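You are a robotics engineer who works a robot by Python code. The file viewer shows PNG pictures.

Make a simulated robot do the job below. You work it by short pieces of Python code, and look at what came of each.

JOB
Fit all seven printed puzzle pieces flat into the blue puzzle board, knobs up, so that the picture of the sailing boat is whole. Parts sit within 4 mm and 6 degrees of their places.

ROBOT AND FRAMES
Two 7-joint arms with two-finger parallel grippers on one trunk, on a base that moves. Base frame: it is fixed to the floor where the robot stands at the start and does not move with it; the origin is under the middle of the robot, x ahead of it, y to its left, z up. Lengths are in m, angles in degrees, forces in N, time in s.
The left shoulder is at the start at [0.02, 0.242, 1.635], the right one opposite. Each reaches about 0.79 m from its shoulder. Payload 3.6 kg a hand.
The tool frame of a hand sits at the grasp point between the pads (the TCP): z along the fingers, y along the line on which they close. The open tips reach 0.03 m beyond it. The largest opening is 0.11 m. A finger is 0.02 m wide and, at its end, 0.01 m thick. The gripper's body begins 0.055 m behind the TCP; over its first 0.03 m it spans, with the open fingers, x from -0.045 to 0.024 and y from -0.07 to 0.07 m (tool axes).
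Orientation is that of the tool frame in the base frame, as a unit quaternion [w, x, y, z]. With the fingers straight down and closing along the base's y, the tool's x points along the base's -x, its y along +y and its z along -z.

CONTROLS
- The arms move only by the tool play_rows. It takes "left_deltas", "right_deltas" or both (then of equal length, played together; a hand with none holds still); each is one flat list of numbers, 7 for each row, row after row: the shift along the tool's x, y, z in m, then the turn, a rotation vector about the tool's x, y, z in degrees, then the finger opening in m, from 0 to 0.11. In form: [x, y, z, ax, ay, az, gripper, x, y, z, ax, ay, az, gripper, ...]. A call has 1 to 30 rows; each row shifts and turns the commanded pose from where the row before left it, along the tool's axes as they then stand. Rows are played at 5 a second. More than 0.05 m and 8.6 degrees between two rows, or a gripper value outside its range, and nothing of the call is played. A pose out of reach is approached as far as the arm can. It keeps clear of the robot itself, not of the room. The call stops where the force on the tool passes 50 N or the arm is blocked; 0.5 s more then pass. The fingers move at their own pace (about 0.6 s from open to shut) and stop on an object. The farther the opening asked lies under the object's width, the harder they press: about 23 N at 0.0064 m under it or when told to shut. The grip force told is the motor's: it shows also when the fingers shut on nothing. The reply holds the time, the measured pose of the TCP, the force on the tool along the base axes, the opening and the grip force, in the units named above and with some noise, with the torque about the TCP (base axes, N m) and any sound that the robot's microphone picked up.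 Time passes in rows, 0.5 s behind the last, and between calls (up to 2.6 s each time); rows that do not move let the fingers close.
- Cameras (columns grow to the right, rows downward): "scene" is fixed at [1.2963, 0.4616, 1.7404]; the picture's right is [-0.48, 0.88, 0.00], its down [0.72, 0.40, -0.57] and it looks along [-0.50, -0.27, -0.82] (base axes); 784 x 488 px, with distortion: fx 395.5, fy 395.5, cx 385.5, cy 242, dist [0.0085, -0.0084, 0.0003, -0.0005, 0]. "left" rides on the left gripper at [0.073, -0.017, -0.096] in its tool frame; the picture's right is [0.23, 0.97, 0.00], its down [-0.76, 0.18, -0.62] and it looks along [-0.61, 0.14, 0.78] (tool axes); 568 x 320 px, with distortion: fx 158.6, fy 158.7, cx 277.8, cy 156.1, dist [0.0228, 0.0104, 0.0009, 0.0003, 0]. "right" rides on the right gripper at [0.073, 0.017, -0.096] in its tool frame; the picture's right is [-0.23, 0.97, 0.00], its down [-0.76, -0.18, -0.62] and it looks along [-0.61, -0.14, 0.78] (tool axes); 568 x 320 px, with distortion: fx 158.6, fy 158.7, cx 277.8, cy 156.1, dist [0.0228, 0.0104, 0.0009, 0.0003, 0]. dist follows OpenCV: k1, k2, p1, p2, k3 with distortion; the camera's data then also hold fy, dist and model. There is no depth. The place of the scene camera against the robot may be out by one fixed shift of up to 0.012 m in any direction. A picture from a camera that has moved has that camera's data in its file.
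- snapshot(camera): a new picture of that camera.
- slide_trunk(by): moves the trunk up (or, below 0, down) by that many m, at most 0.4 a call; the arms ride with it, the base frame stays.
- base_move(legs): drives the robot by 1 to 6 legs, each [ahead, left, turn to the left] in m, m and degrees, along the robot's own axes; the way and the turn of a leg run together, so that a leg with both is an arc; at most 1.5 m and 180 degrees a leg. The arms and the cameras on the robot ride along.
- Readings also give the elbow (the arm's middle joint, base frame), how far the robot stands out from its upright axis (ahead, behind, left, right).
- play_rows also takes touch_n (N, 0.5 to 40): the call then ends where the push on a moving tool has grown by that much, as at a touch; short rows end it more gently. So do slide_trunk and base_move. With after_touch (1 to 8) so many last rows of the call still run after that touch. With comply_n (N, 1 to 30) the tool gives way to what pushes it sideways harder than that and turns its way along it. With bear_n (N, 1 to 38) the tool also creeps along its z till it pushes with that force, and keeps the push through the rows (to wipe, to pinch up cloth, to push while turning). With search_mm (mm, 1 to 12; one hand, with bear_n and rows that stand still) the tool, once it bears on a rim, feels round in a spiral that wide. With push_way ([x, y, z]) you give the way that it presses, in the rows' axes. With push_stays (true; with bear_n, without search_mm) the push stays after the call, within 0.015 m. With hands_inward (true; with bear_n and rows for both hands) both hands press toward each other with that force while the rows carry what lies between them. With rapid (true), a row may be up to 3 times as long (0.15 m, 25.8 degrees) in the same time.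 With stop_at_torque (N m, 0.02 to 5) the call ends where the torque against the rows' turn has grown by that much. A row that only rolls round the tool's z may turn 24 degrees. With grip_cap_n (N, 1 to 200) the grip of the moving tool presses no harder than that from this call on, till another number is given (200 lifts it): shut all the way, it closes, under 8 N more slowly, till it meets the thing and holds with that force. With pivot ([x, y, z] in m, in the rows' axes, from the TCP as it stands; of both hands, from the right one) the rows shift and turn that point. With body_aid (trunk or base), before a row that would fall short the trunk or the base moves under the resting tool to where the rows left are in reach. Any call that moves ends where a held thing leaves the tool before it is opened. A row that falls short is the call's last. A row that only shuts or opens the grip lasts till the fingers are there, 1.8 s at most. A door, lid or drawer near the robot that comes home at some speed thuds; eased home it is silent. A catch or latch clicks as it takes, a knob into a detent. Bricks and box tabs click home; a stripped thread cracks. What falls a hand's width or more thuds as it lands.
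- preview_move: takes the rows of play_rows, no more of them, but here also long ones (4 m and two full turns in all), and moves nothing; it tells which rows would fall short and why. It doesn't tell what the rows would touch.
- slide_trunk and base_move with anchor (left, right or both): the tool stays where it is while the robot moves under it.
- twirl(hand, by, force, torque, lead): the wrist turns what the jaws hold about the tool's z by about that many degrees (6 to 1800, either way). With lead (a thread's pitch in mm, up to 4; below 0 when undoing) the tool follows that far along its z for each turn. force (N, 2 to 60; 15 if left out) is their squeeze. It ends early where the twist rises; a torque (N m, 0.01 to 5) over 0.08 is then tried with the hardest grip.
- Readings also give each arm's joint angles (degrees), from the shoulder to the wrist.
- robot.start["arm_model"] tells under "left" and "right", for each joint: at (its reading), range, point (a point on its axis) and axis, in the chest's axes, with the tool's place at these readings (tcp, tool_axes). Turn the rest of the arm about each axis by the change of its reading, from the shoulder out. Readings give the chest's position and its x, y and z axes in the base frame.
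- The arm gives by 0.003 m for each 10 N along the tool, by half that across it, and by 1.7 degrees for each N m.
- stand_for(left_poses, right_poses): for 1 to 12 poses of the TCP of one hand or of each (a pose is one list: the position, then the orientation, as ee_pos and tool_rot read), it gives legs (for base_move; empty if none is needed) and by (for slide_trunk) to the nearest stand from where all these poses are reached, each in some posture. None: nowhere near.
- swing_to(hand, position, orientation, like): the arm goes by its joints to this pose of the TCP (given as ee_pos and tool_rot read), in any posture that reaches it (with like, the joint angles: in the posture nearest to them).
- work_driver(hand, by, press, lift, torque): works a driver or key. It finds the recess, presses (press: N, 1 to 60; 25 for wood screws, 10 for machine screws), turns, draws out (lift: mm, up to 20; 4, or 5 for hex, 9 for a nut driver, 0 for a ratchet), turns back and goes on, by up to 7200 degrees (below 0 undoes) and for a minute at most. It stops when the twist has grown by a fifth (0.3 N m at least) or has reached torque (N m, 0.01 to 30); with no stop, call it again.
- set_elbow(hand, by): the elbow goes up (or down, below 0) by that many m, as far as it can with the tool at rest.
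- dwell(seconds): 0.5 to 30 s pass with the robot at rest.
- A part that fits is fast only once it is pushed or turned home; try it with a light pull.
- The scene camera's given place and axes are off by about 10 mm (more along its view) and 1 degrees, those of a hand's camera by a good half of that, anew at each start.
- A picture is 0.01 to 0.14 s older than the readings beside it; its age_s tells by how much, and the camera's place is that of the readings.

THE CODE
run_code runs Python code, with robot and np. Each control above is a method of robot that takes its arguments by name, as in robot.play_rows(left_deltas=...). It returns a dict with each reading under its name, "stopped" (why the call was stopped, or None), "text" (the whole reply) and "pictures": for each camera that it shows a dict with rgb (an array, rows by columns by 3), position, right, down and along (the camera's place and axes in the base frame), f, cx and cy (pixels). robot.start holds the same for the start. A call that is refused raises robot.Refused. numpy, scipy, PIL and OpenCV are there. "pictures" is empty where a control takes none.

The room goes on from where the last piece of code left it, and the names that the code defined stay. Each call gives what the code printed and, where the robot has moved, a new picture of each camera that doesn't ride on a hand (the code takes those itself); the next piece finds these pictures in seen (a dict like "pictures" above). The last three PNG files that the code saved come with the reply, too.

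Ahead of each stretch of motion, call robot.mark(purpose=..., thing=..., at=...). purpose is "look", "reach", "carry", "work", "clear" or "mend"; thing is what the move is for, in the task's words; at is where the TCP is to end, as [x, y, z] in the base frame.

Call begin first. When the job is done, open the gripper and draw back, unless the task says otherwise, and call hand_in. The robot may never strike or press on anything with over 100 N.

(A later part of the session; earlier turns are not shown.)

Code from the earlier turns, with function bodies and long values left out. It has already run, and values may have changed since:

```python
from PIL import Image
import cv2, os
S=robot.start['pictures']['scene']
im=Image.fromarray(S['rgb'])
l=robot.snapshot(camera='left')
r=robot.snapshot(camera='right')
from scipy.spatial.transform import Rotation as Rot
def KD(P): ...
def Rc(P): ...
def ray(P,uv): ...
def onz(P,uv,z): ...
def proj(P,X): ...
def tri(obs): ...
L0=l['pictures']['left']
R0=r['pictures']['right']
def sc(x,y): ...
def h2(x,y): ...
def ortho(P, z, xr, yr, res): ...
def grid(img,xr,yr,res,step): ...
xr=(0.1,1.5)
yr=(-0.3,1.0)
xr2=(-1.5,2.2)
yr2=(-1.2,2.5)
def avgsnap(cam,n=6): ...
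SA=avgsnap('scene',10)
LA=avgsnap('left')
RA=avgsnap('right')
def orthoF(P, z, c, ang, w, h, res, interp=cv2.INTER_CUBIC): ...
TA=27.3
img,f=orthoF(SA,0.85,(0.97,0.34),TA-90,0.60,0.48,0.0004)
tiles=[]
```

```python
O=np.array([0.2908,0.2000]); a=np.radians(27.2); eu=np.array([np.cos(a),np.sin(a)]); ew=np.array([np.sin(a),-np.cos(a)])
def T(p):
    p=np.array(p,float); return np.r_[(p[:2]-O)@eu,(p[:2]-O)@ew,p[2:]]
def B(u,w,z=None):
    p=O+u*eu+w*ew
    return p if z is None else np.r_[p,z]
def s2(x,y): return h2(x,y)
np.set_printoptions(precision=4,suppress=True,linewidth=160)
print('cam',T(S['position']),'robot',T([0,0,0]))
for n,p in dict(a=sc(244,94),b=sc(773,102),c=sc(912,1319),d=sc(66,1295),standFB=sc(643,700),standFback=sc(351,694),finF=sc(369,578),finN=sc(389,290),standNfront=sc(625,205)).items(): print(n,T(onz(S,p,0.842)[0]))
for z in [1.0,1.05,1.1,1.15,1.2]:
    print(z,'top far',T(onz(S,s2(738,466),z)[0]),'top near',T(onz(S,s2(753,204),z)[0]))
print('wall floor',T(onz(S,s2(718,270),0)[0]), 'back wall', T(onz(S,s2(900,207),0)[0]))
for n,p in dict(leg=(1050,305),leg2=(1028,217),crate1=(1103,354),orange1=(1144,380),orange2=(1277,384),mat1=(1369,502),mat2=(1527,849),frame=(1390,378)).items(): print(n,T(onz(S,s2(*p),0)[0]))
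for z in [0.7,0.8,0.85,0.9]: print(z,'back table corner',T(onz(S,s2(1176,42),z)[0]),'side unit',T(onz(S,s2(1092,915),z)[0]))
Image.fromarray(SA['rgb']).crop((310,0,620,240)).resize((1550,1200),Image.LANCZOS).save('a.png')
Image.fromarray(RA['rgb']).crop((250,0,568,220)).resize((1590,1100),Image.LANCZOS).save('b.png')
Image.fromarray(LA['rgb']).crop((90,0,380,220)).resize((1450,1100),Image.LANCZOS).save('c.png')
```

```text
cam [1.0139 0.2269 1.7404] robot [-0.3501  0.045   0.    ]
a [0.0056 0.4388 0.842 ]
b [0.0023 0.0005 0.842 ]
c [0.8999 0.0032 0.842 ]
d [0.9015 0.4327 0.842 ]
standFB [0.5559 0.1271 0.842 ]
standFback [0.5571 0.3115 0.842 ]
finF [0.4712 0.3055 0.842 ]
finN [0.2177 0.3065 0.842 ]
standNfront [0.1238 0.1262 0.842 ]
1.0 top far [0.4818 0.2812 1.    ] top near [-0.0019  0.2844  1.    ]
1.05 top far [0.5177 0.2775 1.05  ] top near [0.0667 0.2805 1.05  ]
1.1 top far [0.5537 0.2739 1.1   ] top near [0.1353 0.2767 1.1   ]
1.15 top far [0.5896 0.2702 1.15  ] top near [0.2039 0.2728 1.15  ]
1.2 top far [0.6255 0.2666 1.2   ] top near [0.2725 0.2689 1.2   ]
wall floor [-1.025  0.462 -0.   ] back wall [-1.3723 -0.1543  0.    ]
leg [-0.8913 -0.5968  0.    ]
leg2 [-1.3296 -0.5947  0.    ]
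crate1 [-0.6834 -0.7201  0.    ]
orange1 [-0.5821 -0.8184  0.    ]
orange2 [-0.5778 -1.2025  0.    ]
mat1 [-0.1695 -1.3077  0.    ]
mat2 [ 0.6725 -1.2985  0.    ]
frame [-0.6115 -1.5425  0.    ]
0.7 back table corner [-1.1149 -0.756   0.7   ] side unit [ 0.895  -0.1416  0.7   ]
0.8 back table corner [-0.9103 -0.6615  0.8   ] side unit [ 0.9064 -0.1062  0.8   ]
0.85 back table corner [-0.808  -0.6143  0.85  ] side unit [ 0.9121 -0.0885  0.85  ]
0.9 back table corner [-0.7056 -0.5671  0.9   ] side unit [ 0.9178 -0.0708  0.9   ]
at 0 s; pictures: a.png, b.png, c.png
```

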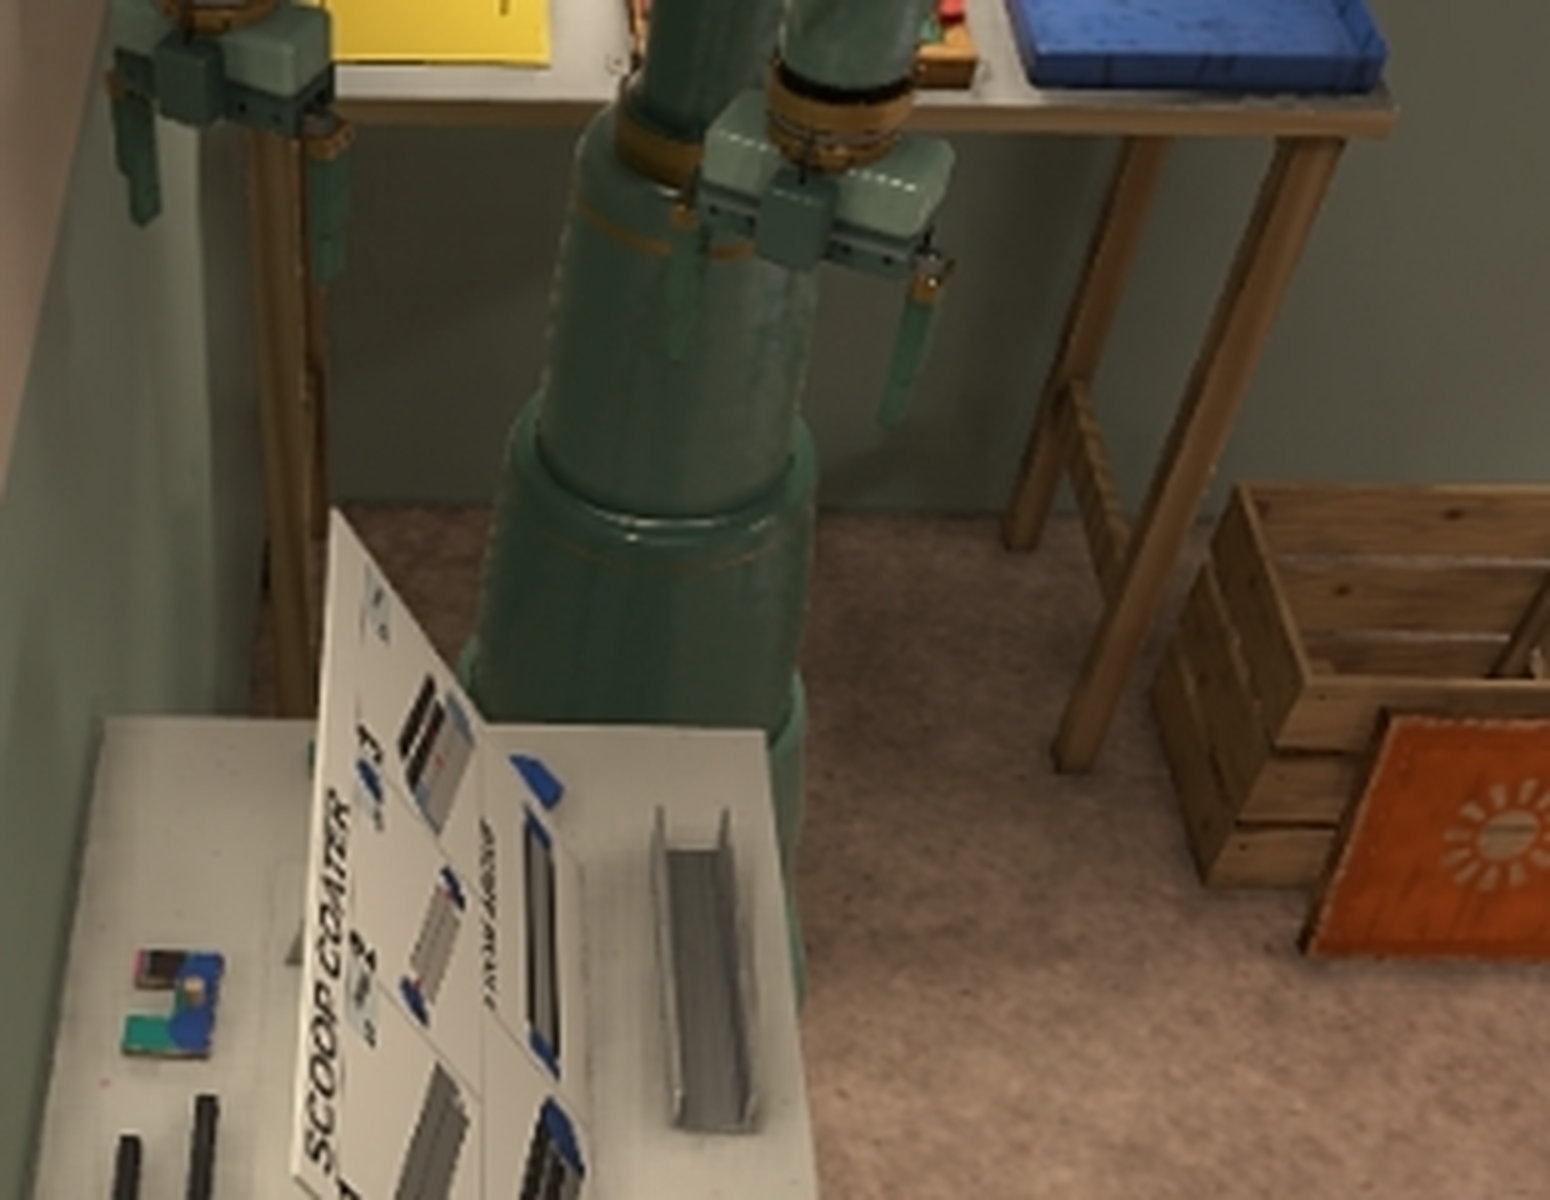

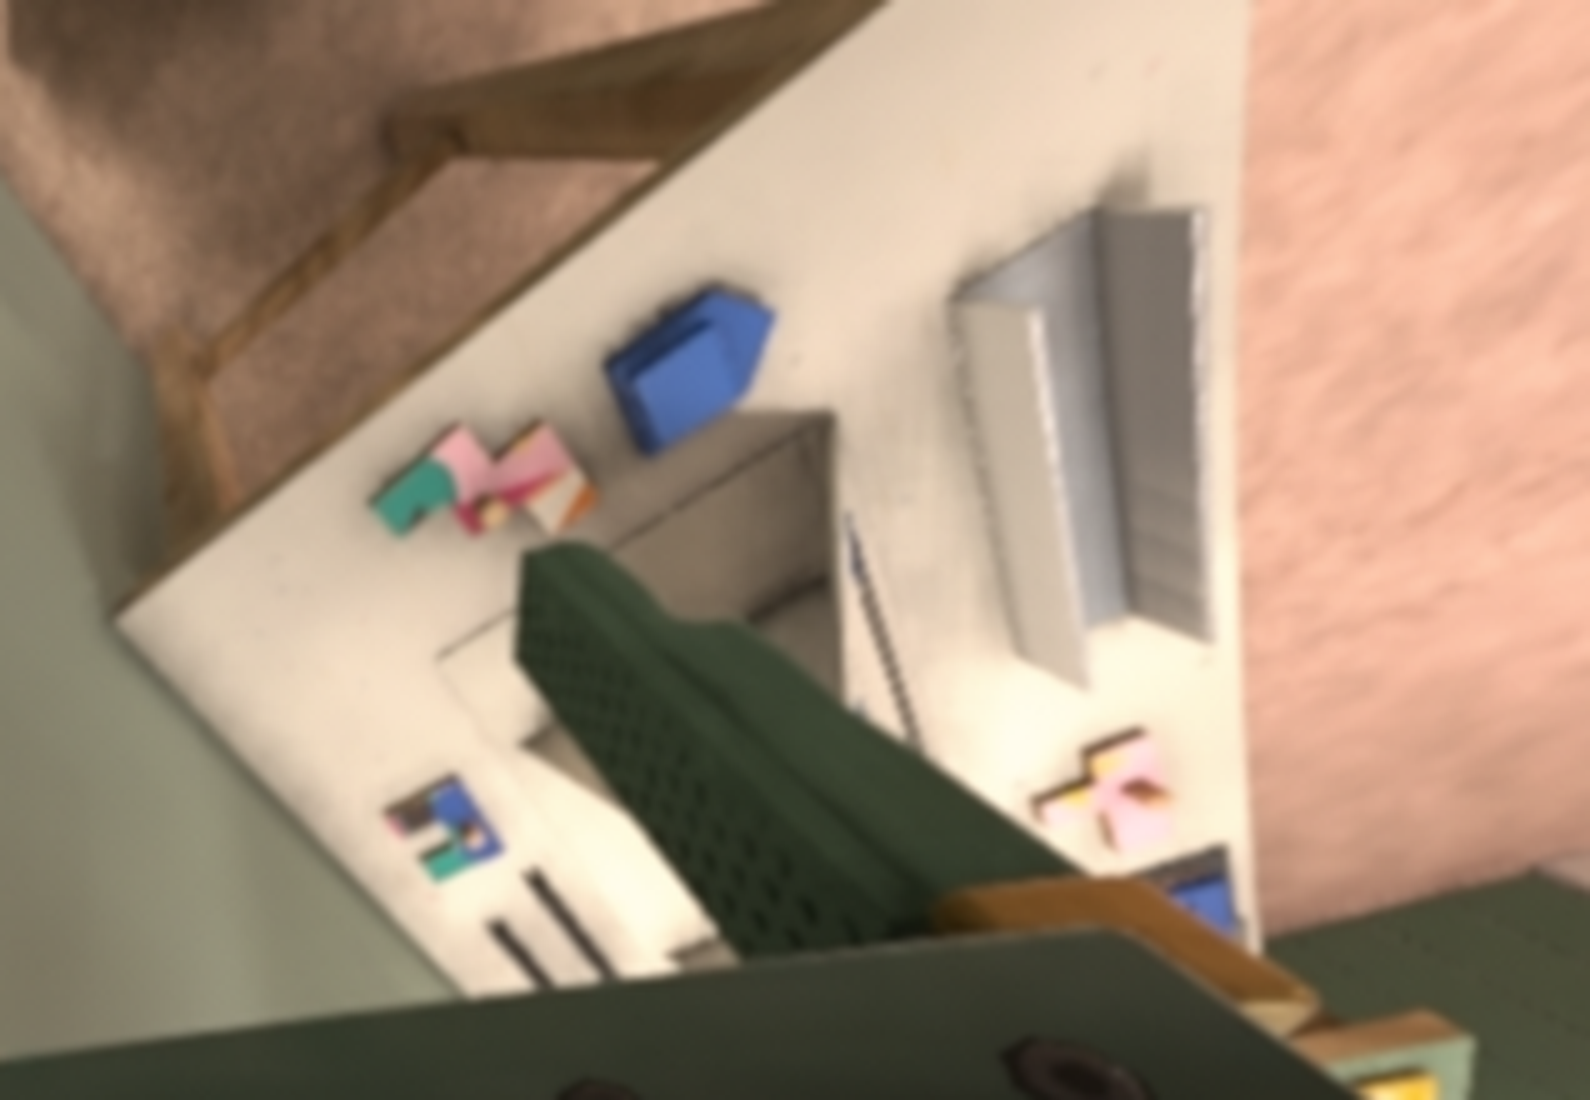

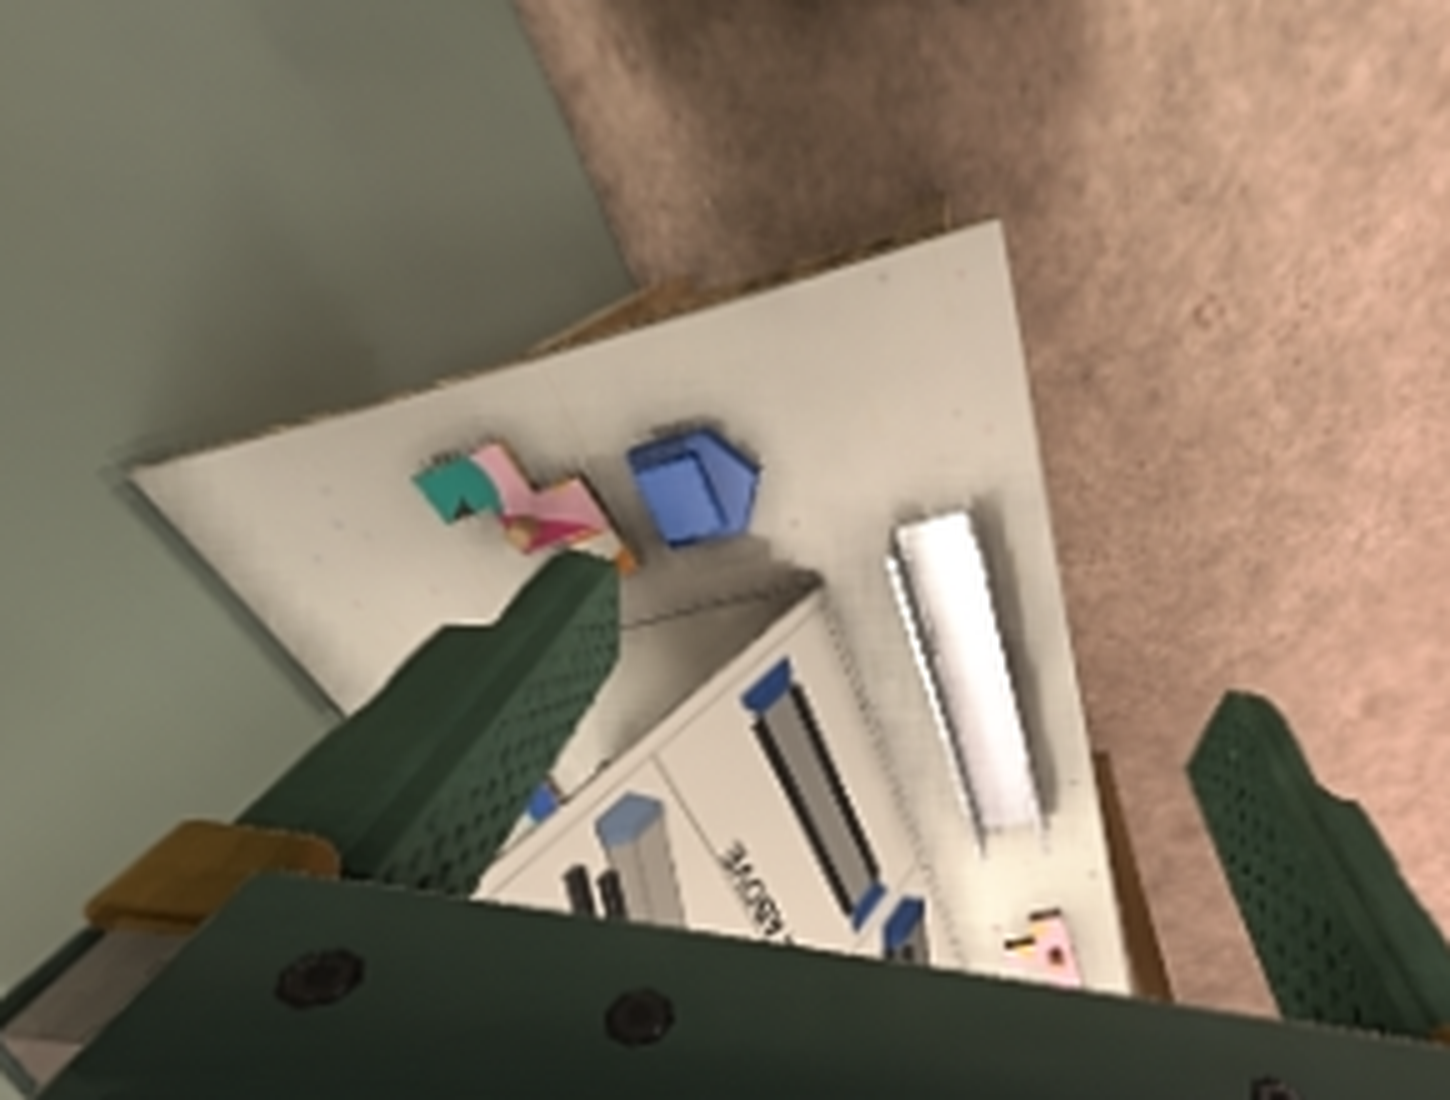

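```python
AM=robot.start['arm_model']
def q2R(q): return Rot.from_quat([q[1],q[2],q[3],q[0]]).as_matrix()
def R2q(R):
    q=Rot.from_matrix(R).as_quat(); return [float(q[3]),float(q[0]),float(q[1]),float(q[2])]
R_DOWN=np.array([[-1,0,0],[0,1,0],[0,0,-1.]])
def Rz(d): return Rot.from_euler('z',d,degrees=True).as_matrix()
def Ry(d): return Rot.from_euler('y',d,degrees=True).as_matrix()
def toolR(yaw,tilt=0): # yaw: heading of the hand (camera behind); tilt>0: fingers point ahead
    return Rz(yaw)@Ry(-tilt)@R_DOWN
def FK(hand,q):
    m=AM[hand]; R=np.eye(3); t=np.zeros(3); pts=[];axs=[]
    for i in range(7):
        p=np.array(m['point'][i]); ax=np.array(m['axis'][i]); ax=ax/np.linalg.norm(ax)
        pts.append(R@p+t); axs.append(R@ax)
        Ri=Rot.from_rotvec(ax*np.radians(q[i]-m['at'][i])).as_matrix()
        t=R@(p-Ri@p)+t; R=R@Ri
    return R@np.array(m['tcp'])+t, R@np.array(m['tool_axes']).T, np.array(pts),np.array(axs)
print(FK('right',AM['right']['at'])[:2])
pU=B(0.2475,0.356,0.883); pW=B(0.085,0.253,0.883)
for tilt in [0,15,25]:
    print(tilt,toolR(27.2,tilt)[:,2])
    print('U',robot.stand_for(right_poses=[list(pU)+R2q(toolR(27.2,tilt))]))
    print('W',robot.stand_for(left_poses=[list(pW)+R2q(toolR(27.2,tilt))]))
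print(robot.preview_move(right_deltas=[-0.286,0.131,0.24,0,0,-27,0.04]))
```

```text
(array([ 0.3884, -0.1341, -0.508 ]), array([[-1.    ,  0.    , -0.0003],
       [ 0.    ,  1.    , -0.0002],
       [ 0.0003, -0.0002, -1.    ]]))
0 [ 0.  0. -1.]
U {'stopped': None, 'text': 'legs: [[0.075, 0.075, 0.0], [0.0, 0.0, 15.0]]\nby: -0.5', 'legs': [[0.075, 0.075, 0.0], [0.0, 0.0, 15.0]], 'by': -0.5, 'pictures': {}}
W {'stopped': None, 'text': 'legs: []\nby: -0.5', 'legs': [], 'by': -0.5, 'pictures': {}}
15 [ 0.2302  0.1183 -0.9659]
U {'stopped': None, 'text': 'legs: [[0.075, 0.0, 0.0]]\nby: -0.6', 'legs': [[0.075, 0.0, 0.0]], 'by': -0.6, 'pictures': {}}
W {'stopped': None, 'text': 'legs: []\nby: -0.4', 'legs': [], 'by': -0.4, 'pictures': {}}
25 [ 0.3759  0.1932 -0.9063]
U {'stopped': None, 'text': 'legs: [[0.075, 0.075, 0.0]]\nby: -0.5', 'legs': [[0.075, 0.075, 0.0]], 'by': -0.5, 'pictures': {}}
W {'stopped': None, 'text': 'legs: []\nby: -0.4', 'legs': [], 'by': -0.4, 'pictures': {}}
{'stopped': None, 'text': 'right hand would fall short: row 1 (row 1: the arm is stretched; short by 0.292 m and 20.0 degrees; the last pose is in reach with the trunk moved by -0.6 m; with body_aid the robot looks for a place from which the rows are in reach)', 'right hand would fall short': 'row 1 (row 1: the arm is stretched; short by 0.292 m and 20.0 degrees; the last pose is in reach with the trunk moved by -0.6 m; with body_aid the robot looks for a place from which the rows are in reach)', 'pictures': {}}
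at 0 s; pictures: scene
```

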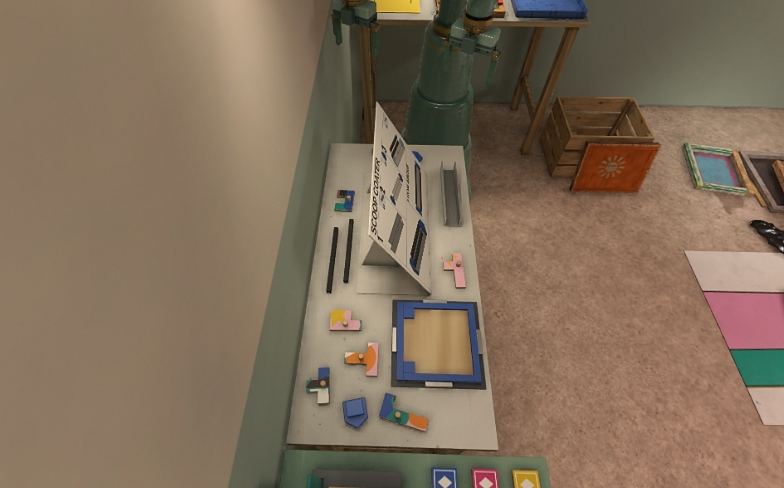

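```python
st=robot.start
def delta(p0,R0,p1,R1):
    return list(R0.T@(np.array(p1)-p0))+list(np.degrees(Rot.from_matrix(R0.T@R1).as_rotvec()))
p0=np.array(st['right_ee_pos']);R0_=q2R(st['right_tool_rot'])
for z in [0.883,1.1]:
  for x in [0.3,0.4,0.45,0.5,0.55,0.58,0.61,0.64,0.67,0.7,0.75,0.8,0.85]:
    t=robot.preview_move(right_deltas=delta(p0,R0_,[x,-0.242,z],R_DOWN)+[0.04])['text']
    print(z,x,t[40:190])
```

```text
0.883 0.3 1: the arm is stretched; short by 0.038 m and 0.0 degrees; the last pose is in reach with the trunk moved by -0.1 m; with body_aid the robot looks for
0.883 0.4 1: the arm is stretched; short by 0.1 m and 0.0 degrees; the last pose is in reach with the trunk moved by -0.15 m; with body_aid the robot looks for 
0.883 0.45 1: the arm is stretched; short by 0.128 m and 0.0 degrees; the last pose is in reach with the trunk moved by -0.2 m; with body_aid the robot looks for
0.883 0.5 1: the arm is stretched; short by 0.157 m and 0.0 degrees; the last pose is in reach with the trunk moved by -0.3 m; with body_aid the robot looks for
0.883 0.55 1: the arm is stretched; short by 0.188 m and 0.0 degrees; the last pose is in reach with the trunk moved by -0.35 m; with body_aid the robot looks fo
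0.883 0.58 1: the arm is stretched; short by 0.208 m and 0.0 degrees; the last pose is in reach with the trunk moved by -0.4 m; with body_aid the robot looks for
0.883 0.61 1: the arm is stretched; short by 0.228 m and 0.0 degrees; the last pose is in reach with the trunk moved by -0.45 m; with body_aid the robot looks fo
0.883 0.64 1: the arm is stretched; short by 0.249 m and 0.0 degrees; the last pose is in reach with the trunk moved by -0.5 m; with body_aid the robot looks for
0.883 0.67 1: the arm is stretched; short by 0.273 m and 0.0 degrees; the last pose is in reach with the trunk moved by -0.55 m; with body_aid the robot looks fo
0.883 0.7 1: the arm is stretched; short by 0.295 m and 0.0 degrees; the last pose is in reach with the trunk moved by -0.65 m; with body_aid the robot looks fo
0.883 0.75 1: the arm is stretched; short by 0.335 m and 0.0 degrees; the last pose is in reach with the trunk moved by -0.65 m; with body_aid the robot looks fo
0.883 0.8 1: the arm is stretched; short by 0.376 m and 0.0 degrees; no clear posture reaches the last pose from here; it does with the base 0.3 m ahead and 0.0
0.883 0.85 1: the arm is stretched; short by 0.418 m and 0.0 degrees; no clear posture reaches the last pose from here; it does with the base 0.45 m ahead and 0.
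1.1 0.3 
1.1 0.4 
1.1 0.45 
1.1 0.5 
1.1 0.55 1: the arm is stretched; short by 0.037 m and 0.0 degrees; the last pose is in reach with the trunk moved by -0.2 m; with body_aid the robot looks for
1.1 0.58 1: the arm is stretched; short by 0.07 m and 0.0 degrees; the last pose is in reach with the trunk moved by -0.25 m; with body_aid the robot looks for
1.1 0.61 1: the arm is stretched; short by 0.1 m and 0.0 degrees; the last pose is in reach with the trunk moved by -0.2 m; with body_aid the robot looks for a
1.1 0.64 1: the arm is stretched; short by 0.131 m and 0.0 degrees; the last pose is in reach with the trunk moved by -0.3 m; with body_aid the robot looks for
1.1 0.67 1: the arm is stretched; short by 0.161 m and 0.0 degrees; the last pose is in reach with the trunk moved by -0.5 m; with body_aid the robot looks for
1.1 0.7 1: the arm is stretched; short by 0.19 m and 0.0 degrees; no clear posture reaches the last pose from here; it does with the base 0.2 m ahead and 0.0 
1.1 0.75 1: the arm is stretched; short by 0.24 m and 0.0 degrees; no clear posture reaches the last pose from here; it does with the base 0.2 m ahead and 0.0 
1.1 0.8 1: the arm is stretched; short by 0.289 m and 0.0 degrees; no clear posture reaches the last pose from here; it does with the base 0.3 m ahead and 0.0
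1.1 0.85 1: the arm is stretched; short by 0.339 m and 0.0 degrees; no clear posture reaches the last pose from here; it does with the base 0.3 m ahead and 0.0
at 0 s; pictures: scene
```

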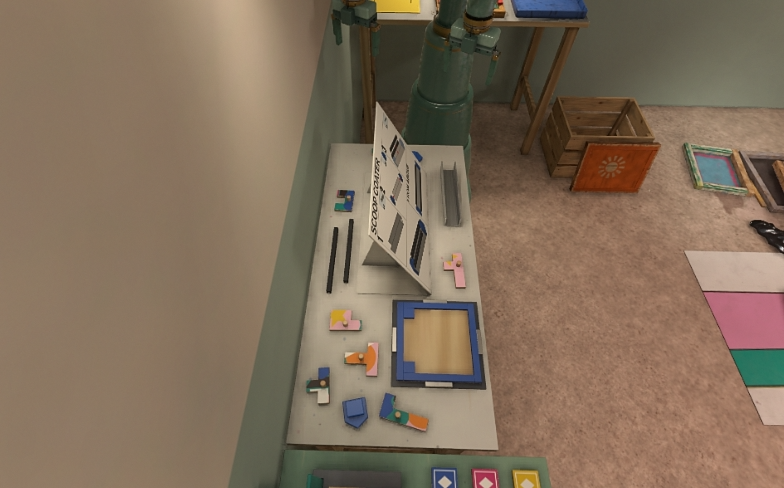

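```python
from scipy.optimize import least_squares
from scipy.spatial.transform import Slerp
TH=27.2
def IK(hand,p,R,base,q0=None,flare=10):
    # base: x,y,heading,chest z
    Rb=Rz(base[2]); cb=np.array([base[0],base[1],base[3]])
    pc=Rb.T@(np.array(p)-cb); Rcx=Rb.T@R
    lo,hi=np.array(AM[hand]['range']).T
    q0=np.array(AM[hand]['at'] if q0 is None else q0)
    sg=1 if hand=='left' else -1
    def res(q):
        t,Rr,pts,_=FK(hand,q)
        s,e,w=pts[1],pts[3],pts[5]; n=np.cross(w-s,[0,0,-1]); n/=np.linalg.norm(n)
        return np.r_[(t-pc)*100,Rot.from_matrix(Rr.T@Rcx).as_rotvec()*20,((e-s)@n-sg*0.002*flare)*2]
    s=least_squares(res,np.clip(q0,lo+1,hi-1),bounds=(lo,hi))
    t,Rr,pts,_=FK(hand,s.x)
    return s.x,np.linalg.norm(t-pc),np.array([T(Rb@x+cb) for x in pts[[1,3,5]]])
def tcp_for(G,R,d=0.021): return np.array(G)-d*R[:,2]
b1=list(B(-0.29,0.085))+[20,1.635-0.28]
for G,tl in [(B(0.2475,0.356,0.862),15),(B(0.2,0.356,0.93),15),(B(0.06,0.36,0.98),15)]:
    R=toolR(TH,tl); q,e,P3=IK('right',tcp_for(G,R),R,b1); print(q.round(0),round(e,4),P3.round(3).tolist())
b2=list(B(-0.19,-0.28))+[TH-75,1.635-0.28]
R=toolR(TH,20); q,e,P3=IK('left',tcp_for(B(0.085,0.253,0.862),R),R,b2); print('W',q.round(0),round(e,4),P3.round(3).tolist())
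b3=list(B(0.52,-0.22))+[TH-90,1.635-0.28]
for nm,h,u,w,yw,tl in [('Wp','left',0.688,0.10,173,20),('Up','right',0.714,0.05,0,15),('P','left',0.64,0.33,-90,15),('t','left',0.78,0.37,-90,20),('T','left',0.72,0.29,0,0),('Tp','left',0.636,0.128,180,0),('Y','left',0.465,0.048,0,0)]:
    R=toolR(TH+yw,tl); q,e,P3=IK(h,tcp_for(B(u,w,0.862),R),R,b3); print(nm,q.round(0),round(e,4),P3.round(3).tolist())
# gripper outline from the left camera
Rt=q2R(st['left_tool_rot']);pt=np.array(st['left_ee_pos'])
def intool(P,uv,pt,Rt,ax,val):
    d=ray(P,uv)[0]@Rt; o=(P['position']-pt)@Rt; return o+d*(val-o[ax])/d[ax]
for uv in [(188,445),(857,519),(290,349),(800,427),(168,412)]: print(uv,intool(L0,h2(*uv),pt,Rt,0,0.024))
for uv in [(420,221),(676,277)]: print(uv,intool(L0,h2(*uv),pt,Rt,2,0.03))
```

```text
[ 38.   2. -15.  47.  34. -81.  25.] 0.0 [[-0.301, 0.327, 1.355], [-0.09, 0.36, 1.125], [0.193, 0.356, 1.066]]
[  26.    3.   -9.   79.   41. -109.   36.] 0.0 [[-0.301, 0.327, 1.355], [-0.14, 0.358, 1.088], [0.145, 0.356, 1.134]]
[   5.    4.   -4.  120.   59. -140.   53.] 0.0 [[-0.301, 0.327, 1.355], [-0.25, 0.353, 1.047], [0.005, 0.36, 1.184]]
W [ 55. -15. -13.  11.   3. -76. 122.] 0.0273 [[0.049, -0.324, 1.355], [0.033, -0.047, 1.209], [0.019, 0.208, 1.074]]
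Wp [  -1.    4.   -4.  101.   67. -123.  -46.] 0.0 [[0.762, -0.2, 1.355], [0.782, -0.179, 1.043], [0.76, 0.109, 1.06]]
Up [ 20. -20. -60.  64.  42. -93.  -2.] 0.0 [[0.278, -0.2, 1.355], [0.408, -0.091, 1.092], [0.659, 0.05, 1.066]]
P [ 36.  -4. -22.  49.  29. -84.  45.] 0.0 [[0.762, -0.2, 1.355], [0.73, 0.006, 1.122], [0.64, 0.275, 1.066]]
t [ 39.   6. -11.  43.  31. -72.  24.] 0.0 [[0.762, -0.2, 1.355], [0.79, 0.018, 1.132], [0.78, 0.298, 1.06]]
T [  37.    2.  -14.   51.   43. -104.  133.] 0.0 [[0.762, -0.2, 1.355], [0.764, 0.008, 1.121], [0.72, 0.29, 1.073]]
Tp [   7.    2.  -25.   94.   49. -125.  -21.] 0.0 [[0.762, -0.2, 1.355], [0.758, -0.134, 1.049], [0.636, 0.128, 1.073]]
Y [   2.  -16.  -41.   86.   31. -121.  172.] 0.0 [[0.762, -0.2, 1.355], [0.657, -0.168, 1.062], [0.465, 0.048, 1.073]]
(188, 445) [ 0.024  -0.0529 -0.0729]
(857, 519) [ 0.024   0.0463 -0.0735]
(290, 349) [ 0.024  -0.0521 -0.0559]
(800, 427) [ 0.024   0.0477 -0.0567]
(168, 412) [ 0.024  -0.0583 -0.0688]
(420, 221) [ 0.0093 -0.0591  0.03  ]
(676, 277) [0.0081 0.0551 0.03  ]
at 0 s; pictures: none, as the robot has not moved
```

```python
STATE=dict(robot.start)
def upd(r,show=True):
    for k,v in r.items():
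        if k not in('pictures',): STATE[k]=v
    if show:
        print('t',r.get('time_s'),'stopped:',r['stopped'])
        for h in('left','right'):
            if h+'_ee_pos' in r:
                R=q2R(r[h+'_tool_rot'])
                yaw=np.degrees(np.arctan2(R[1,1],R[0,1]))-90-TH
                print(h,'T',T(r[h+'_ee_pos']),'yaw %.1f tilt %.1f'%((yaw+180)%360-180,np.degrees(np.arccos(-R[2,2]))),'F',r[h+'_ft_force'],'w',r[h+'_width'],'g',r[h+'_grip_force'],'elbowT',T(r[h+'_elbow']).round(3),'q',r[h+'_joint angles'])
        if 'robot x, y, heading' in r: print('base T',T(r['robot x, y, heading'][:2]),r['robot x, y, heading'][2]-TH,'chest',r['chest position'],'out',r['stands out'])
        extra=[l_ for l_ in r['text'].split('\n') if l_.split(':')[0] not in robot.start]
        if extra: print(extra)
    return r
def leg_to(cur,tgt):
    d=Rz(-cur[2])[:2,:2]@(np.array(tgt[:2])-cur[:2]); th=np.radians(tgt[2]-cur[2])
    if abs(th)>1e-3: d=Rz(-np.degrees(th/2))[:2,:2]@d*(th/2)/np.sin(th/2)
    return [float(d[0]),float(d[1]),float(np.degrees(th))]
robot.mark(purpose='reach',thing='U-shaped puzzle piece',at=[float(x) for x in B(0.078,0.272,1.126)])
lg=leg_to([0,0,0],list(B(-0.29,0.085))+[20]); print(lg)
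r=upd(robot.base_move(legs=[lg]))
print(r['text'])
```

```text
[0.06956884984514966, -0.020593729104731198, 20.0]
t 3.5 stopped: None
left T [ 0.0949 -0.0619  1.1295] yaw -7.2 tilt 0.1 F [-0.5, 0.1, 0.7] w 0.1098 g 0.0 elbowT [-0.187 -0.143  1.323] q [5.2, -0.1, -8.7, 89.1, 39.2, -115.8, 47.2]
right T [0.0774 0.2676 1.126 ] yaw -7.4 tilt 0.1 F [-0.8, 0.3, 0.0] w 0.1098 g 0.0 elbowT [-0.204  0.323  1.336] q [12.6, -1.4, -18.7, 79.3, 39.3, -111.9, 55.1]
base T [-0.2897  0.0813] -7.399999999999999 chest [0.071, -0.009, 1.6355] out [0.448, 0.327, 0.295, 0.298]
time_s: 3.5
left_ee_pos: [0.3469, 0.2984, 1.1295]
left_tool_rot: [0.0, -0.174, 0.985, 0.001]
left_ft_force: [-0.5, 0.1, 0.7]
left_wrist_torque: [-0.01, -0.02, -0.02]
left_width: 0.1098
left_grip_force: 0.0
left_joint angles: [5.2, -0.1, -8.7, 89.1, 39.2, -115.8, 47.2]
left_elbow: [0.0594, 0.2415, 1.3229]
right_ee_pos: [0.482, -0.0026, 1.126]
right_tool_rot: [-0.001, -0.172, 0.985, 0.0]
right_ft_force: [-0.8, 0.3, 0.0]
right_wrist_torque: [0.01, 0.01, 0.03]
right_width: 0.1098
right_grip_force: 0.0
right_joint angles: [12.6, -1.4, -18.7, 79.3, 39.3, -111.9, 55.1]
right_elbow: [0.2574, -0.1808, 1.3355]
trunk travel left (down, up): [-0.749, 0.015]
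robot x, y, heading: [0.0703, -0.0047, 19.8]
stands out: [0.448, 0.327, 0.295, 0.298]
chest position: [0.071, -0.009, 1.6355]
chest axes: [[0.9402, 0.3405, 0.0004], [-0.3405, 0.9402, 0.0], [-0.0004, -0.0001, 1.0]]
at 3 s; pictures: scene
```

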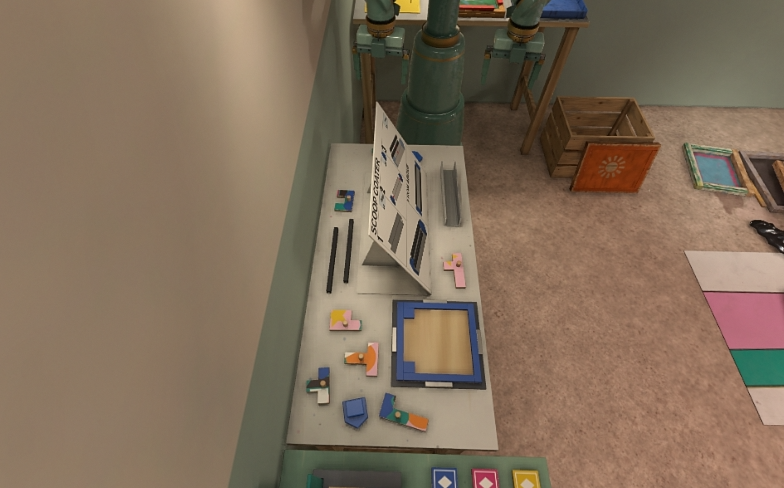

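```python
LOG={}
def shot(name,cam,n=6,save=None,scale=2):
    P=avgsnap(cam,n); P['cam']=cam
    LOG[name]=P
    if save: Image.fromarray(P['rgb']).resize((P['rgb'].shape[1]*scale,P['rgb'].shape[0]*scale),Image.LANCZOS).save(save)
    return P
LA['cam']='left';RA['cam']='right';SA['cam']='scene';LOG['L0']=LA;LOG['R0']=RA;LOG['S0']=SA
shot('L1','left',save='l.png',scale=3);shot('R1','right',save='r.png',scale=3);S1=shot('S1','scene')
Image.fromarray(S1['rgb']).crop((310,0,620,240)).resize((1550,1200),Image.LANCZOS).save('a.png')
s=robot.snapshot(camera='right');print(s['text'],s['taken'])
print([robot.snapshot(camera='right')['pictures']['right']['position'] for _ in range(4)])
```

```text
taken 
[array([ 0.4083, -0.0108,  1.2209]), array([ 0.4083, -0.0108,  1.2209]), array([ 0.4083, -0.0108,  1.2209]), array([ 0.4083, -0.0108,  1.2209])]
at 3 s; pictures: l.png, r.png, a.png
```

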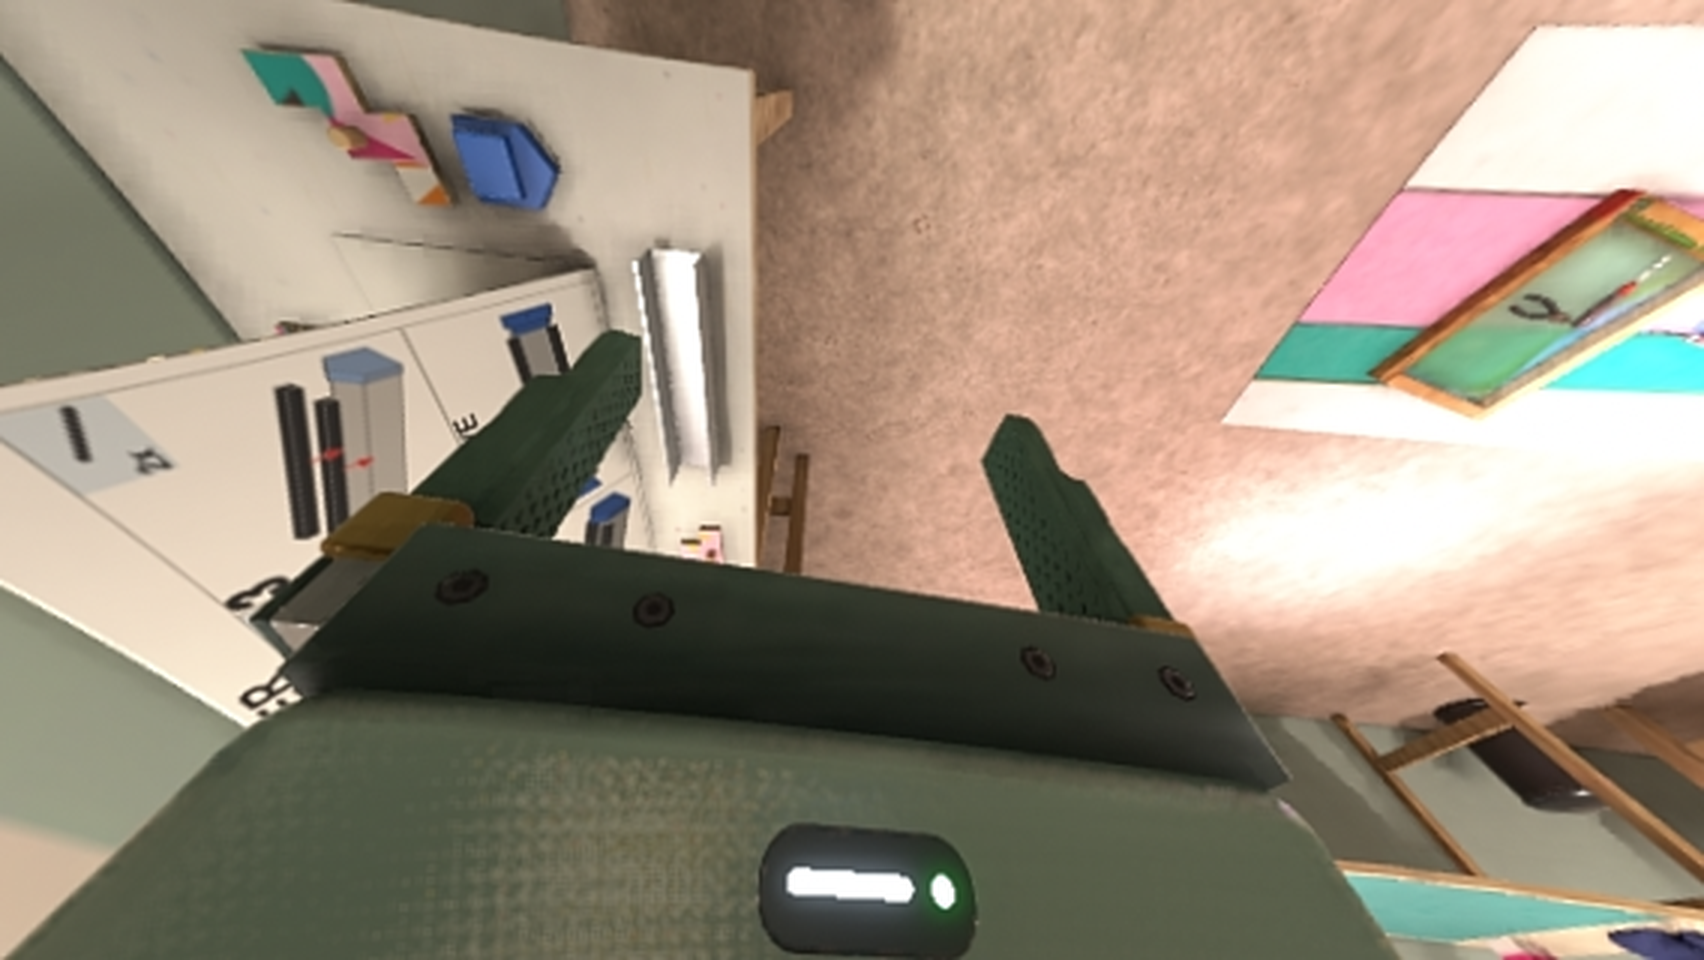

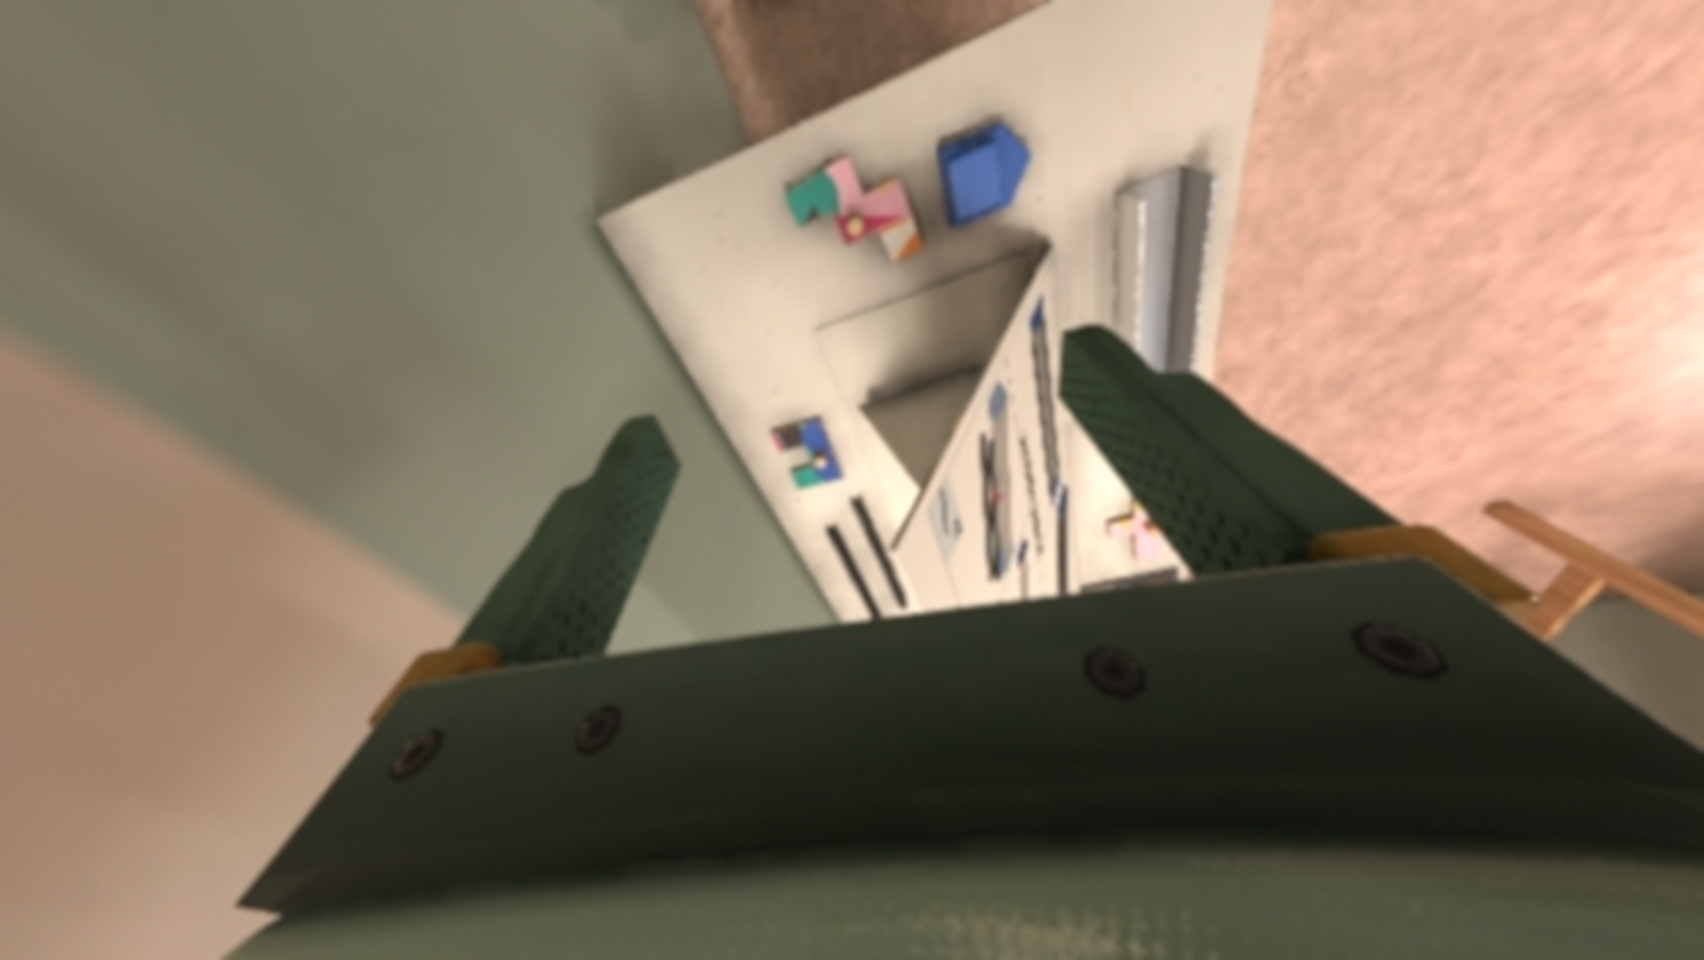

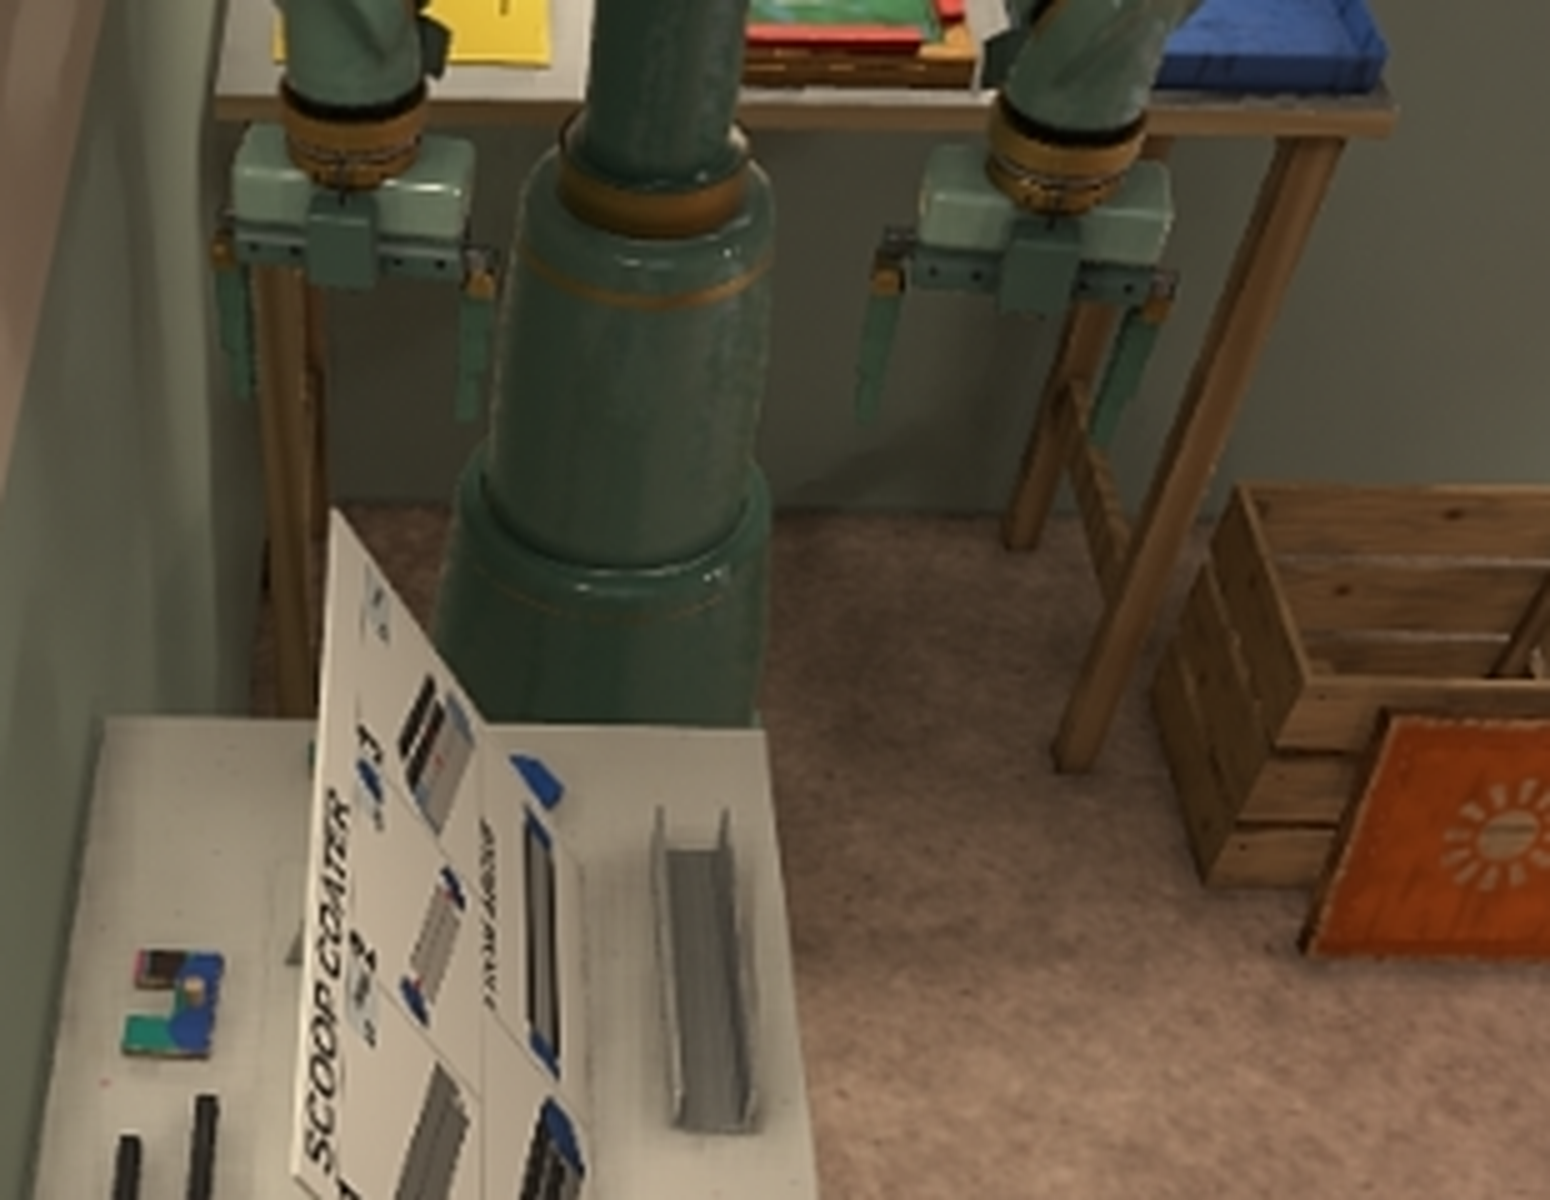

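```python
def h3(x,y): return ((x+.5)/3-.5,(y+.5)/3-.5)
def s5(x,y): return (310+(x+.5)/5-.5,(y+.5)/5-.5)
L1,R1=LOG['L1'],LOG['R1']
def tT(obs):
    X,e=tri(obs); return T(X),np.round(e,4)
print('top corner',tT([(R1,h3(893,549)),(S1,s5(332,508))]))
print('bottom corner',tT([(R1,h3(1050,243)),(L1,h3(597,268)),(L0,h2(510,232)),(R0,h2(833,166))]))
print('table corner a',tT([(R1,h3(599,219)),(L0,h2(230,188)),(R0,h2(547,246))]))
print('table corner b',tT([(L1,h3(752,71)),(L0,h2(580,89))]))
print('U knob top',tT([(R1,h3(822,463)),(R0,h2(690,334)),(S1,s5(194,990))]))
print('W knob top',tT([(R1,h3(856,228)),(R0,h2(698,206)),(L1,h3(340,134)),(L0,h2(387,211))]))
print('W corner',tT([(R1,h3(785,188)),(L1,h3(243,50)),(R0,(250+367/5,503/5))]))
print('wall foot',T(onz(R1,h3(745,143),0)[0]),T(onz(R1,h3(697,2),0)[0]),T(onz(L1,h3(570,20),0)[0]))
for uv in [(785,92),(770,428),(803,456),(1445,655),(1340,715),(1225,421),(1610,708)]: print(uv,T(onz(L1,h3(*uv),0)[0]))
# fingertips in the scene picture against the readings
for h in('left','right'):
    R=q2R(STATE[h+'_tool_rot']);p=np.array(STATE[h+'_ee_pos'])
    uv=proj(S1,[p+R@[-0.0,-0.06,0.03],p+R@[-0.0,0.06,0.03]]); print(h,(uv-[310,0]+.5)*5-.5)
```

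```text
top corner (array([0.1385, 0.272 , 1.103 ]), array([0.0052, 0.0052]))
bottom corner (array([0.1496, 0.122 , 0.834 ]), array([0.0004, 0.0016, 0.0026, 0.0033]))
table corner a (array([0.0201, 0.4309, 0.8259]), array([0.0013, 0.0018, 0.002 ]))
table corner b (array([0.0206, 0.0019, 0.8147]), array([0.0014, 0.0014]))
U knob top (array([0.261 , 0.3517, 0.8634]), array([0.0036, 0.0027, 0.0054]))
W knob top (array([0.0838, 0.2532, 0.8507]), array([0.0013, 0.005 , 0.0021, 0.0042]))
W corner (array([0.0504, 0.2944, 0.8355]), array([0.0036, 0.0013, 0.0034]))
wall foot [0.0287 0.451  0.    ] [-0.1829  0.4372  0.    ] [-0.0118  0.4399  0.    ]
(785, 92) [0.0421 0.044  0.    ]
(770, 428) [0.8495 0.061  0.    ]
(803, 456) [ 0.9468 -0.0467  0.    ]
(1445, 655) [ 1.7451 -2.9099  0.    ]
(1340, 715) [ 2.334  -2.9173  0.    ]
(1225, 421) [ 0.6868 -1.2962  0.    ]
(1610, 708) [ 2.0174 -3.8496  0.    ]
left [[ 863.3627  465.027 ]
 [1094.4973  486.0604]]
right [[245.0592 439.4011]
 [465.784  460.8803]]
at 3 s; pictures: none, as the robot has not moved
```

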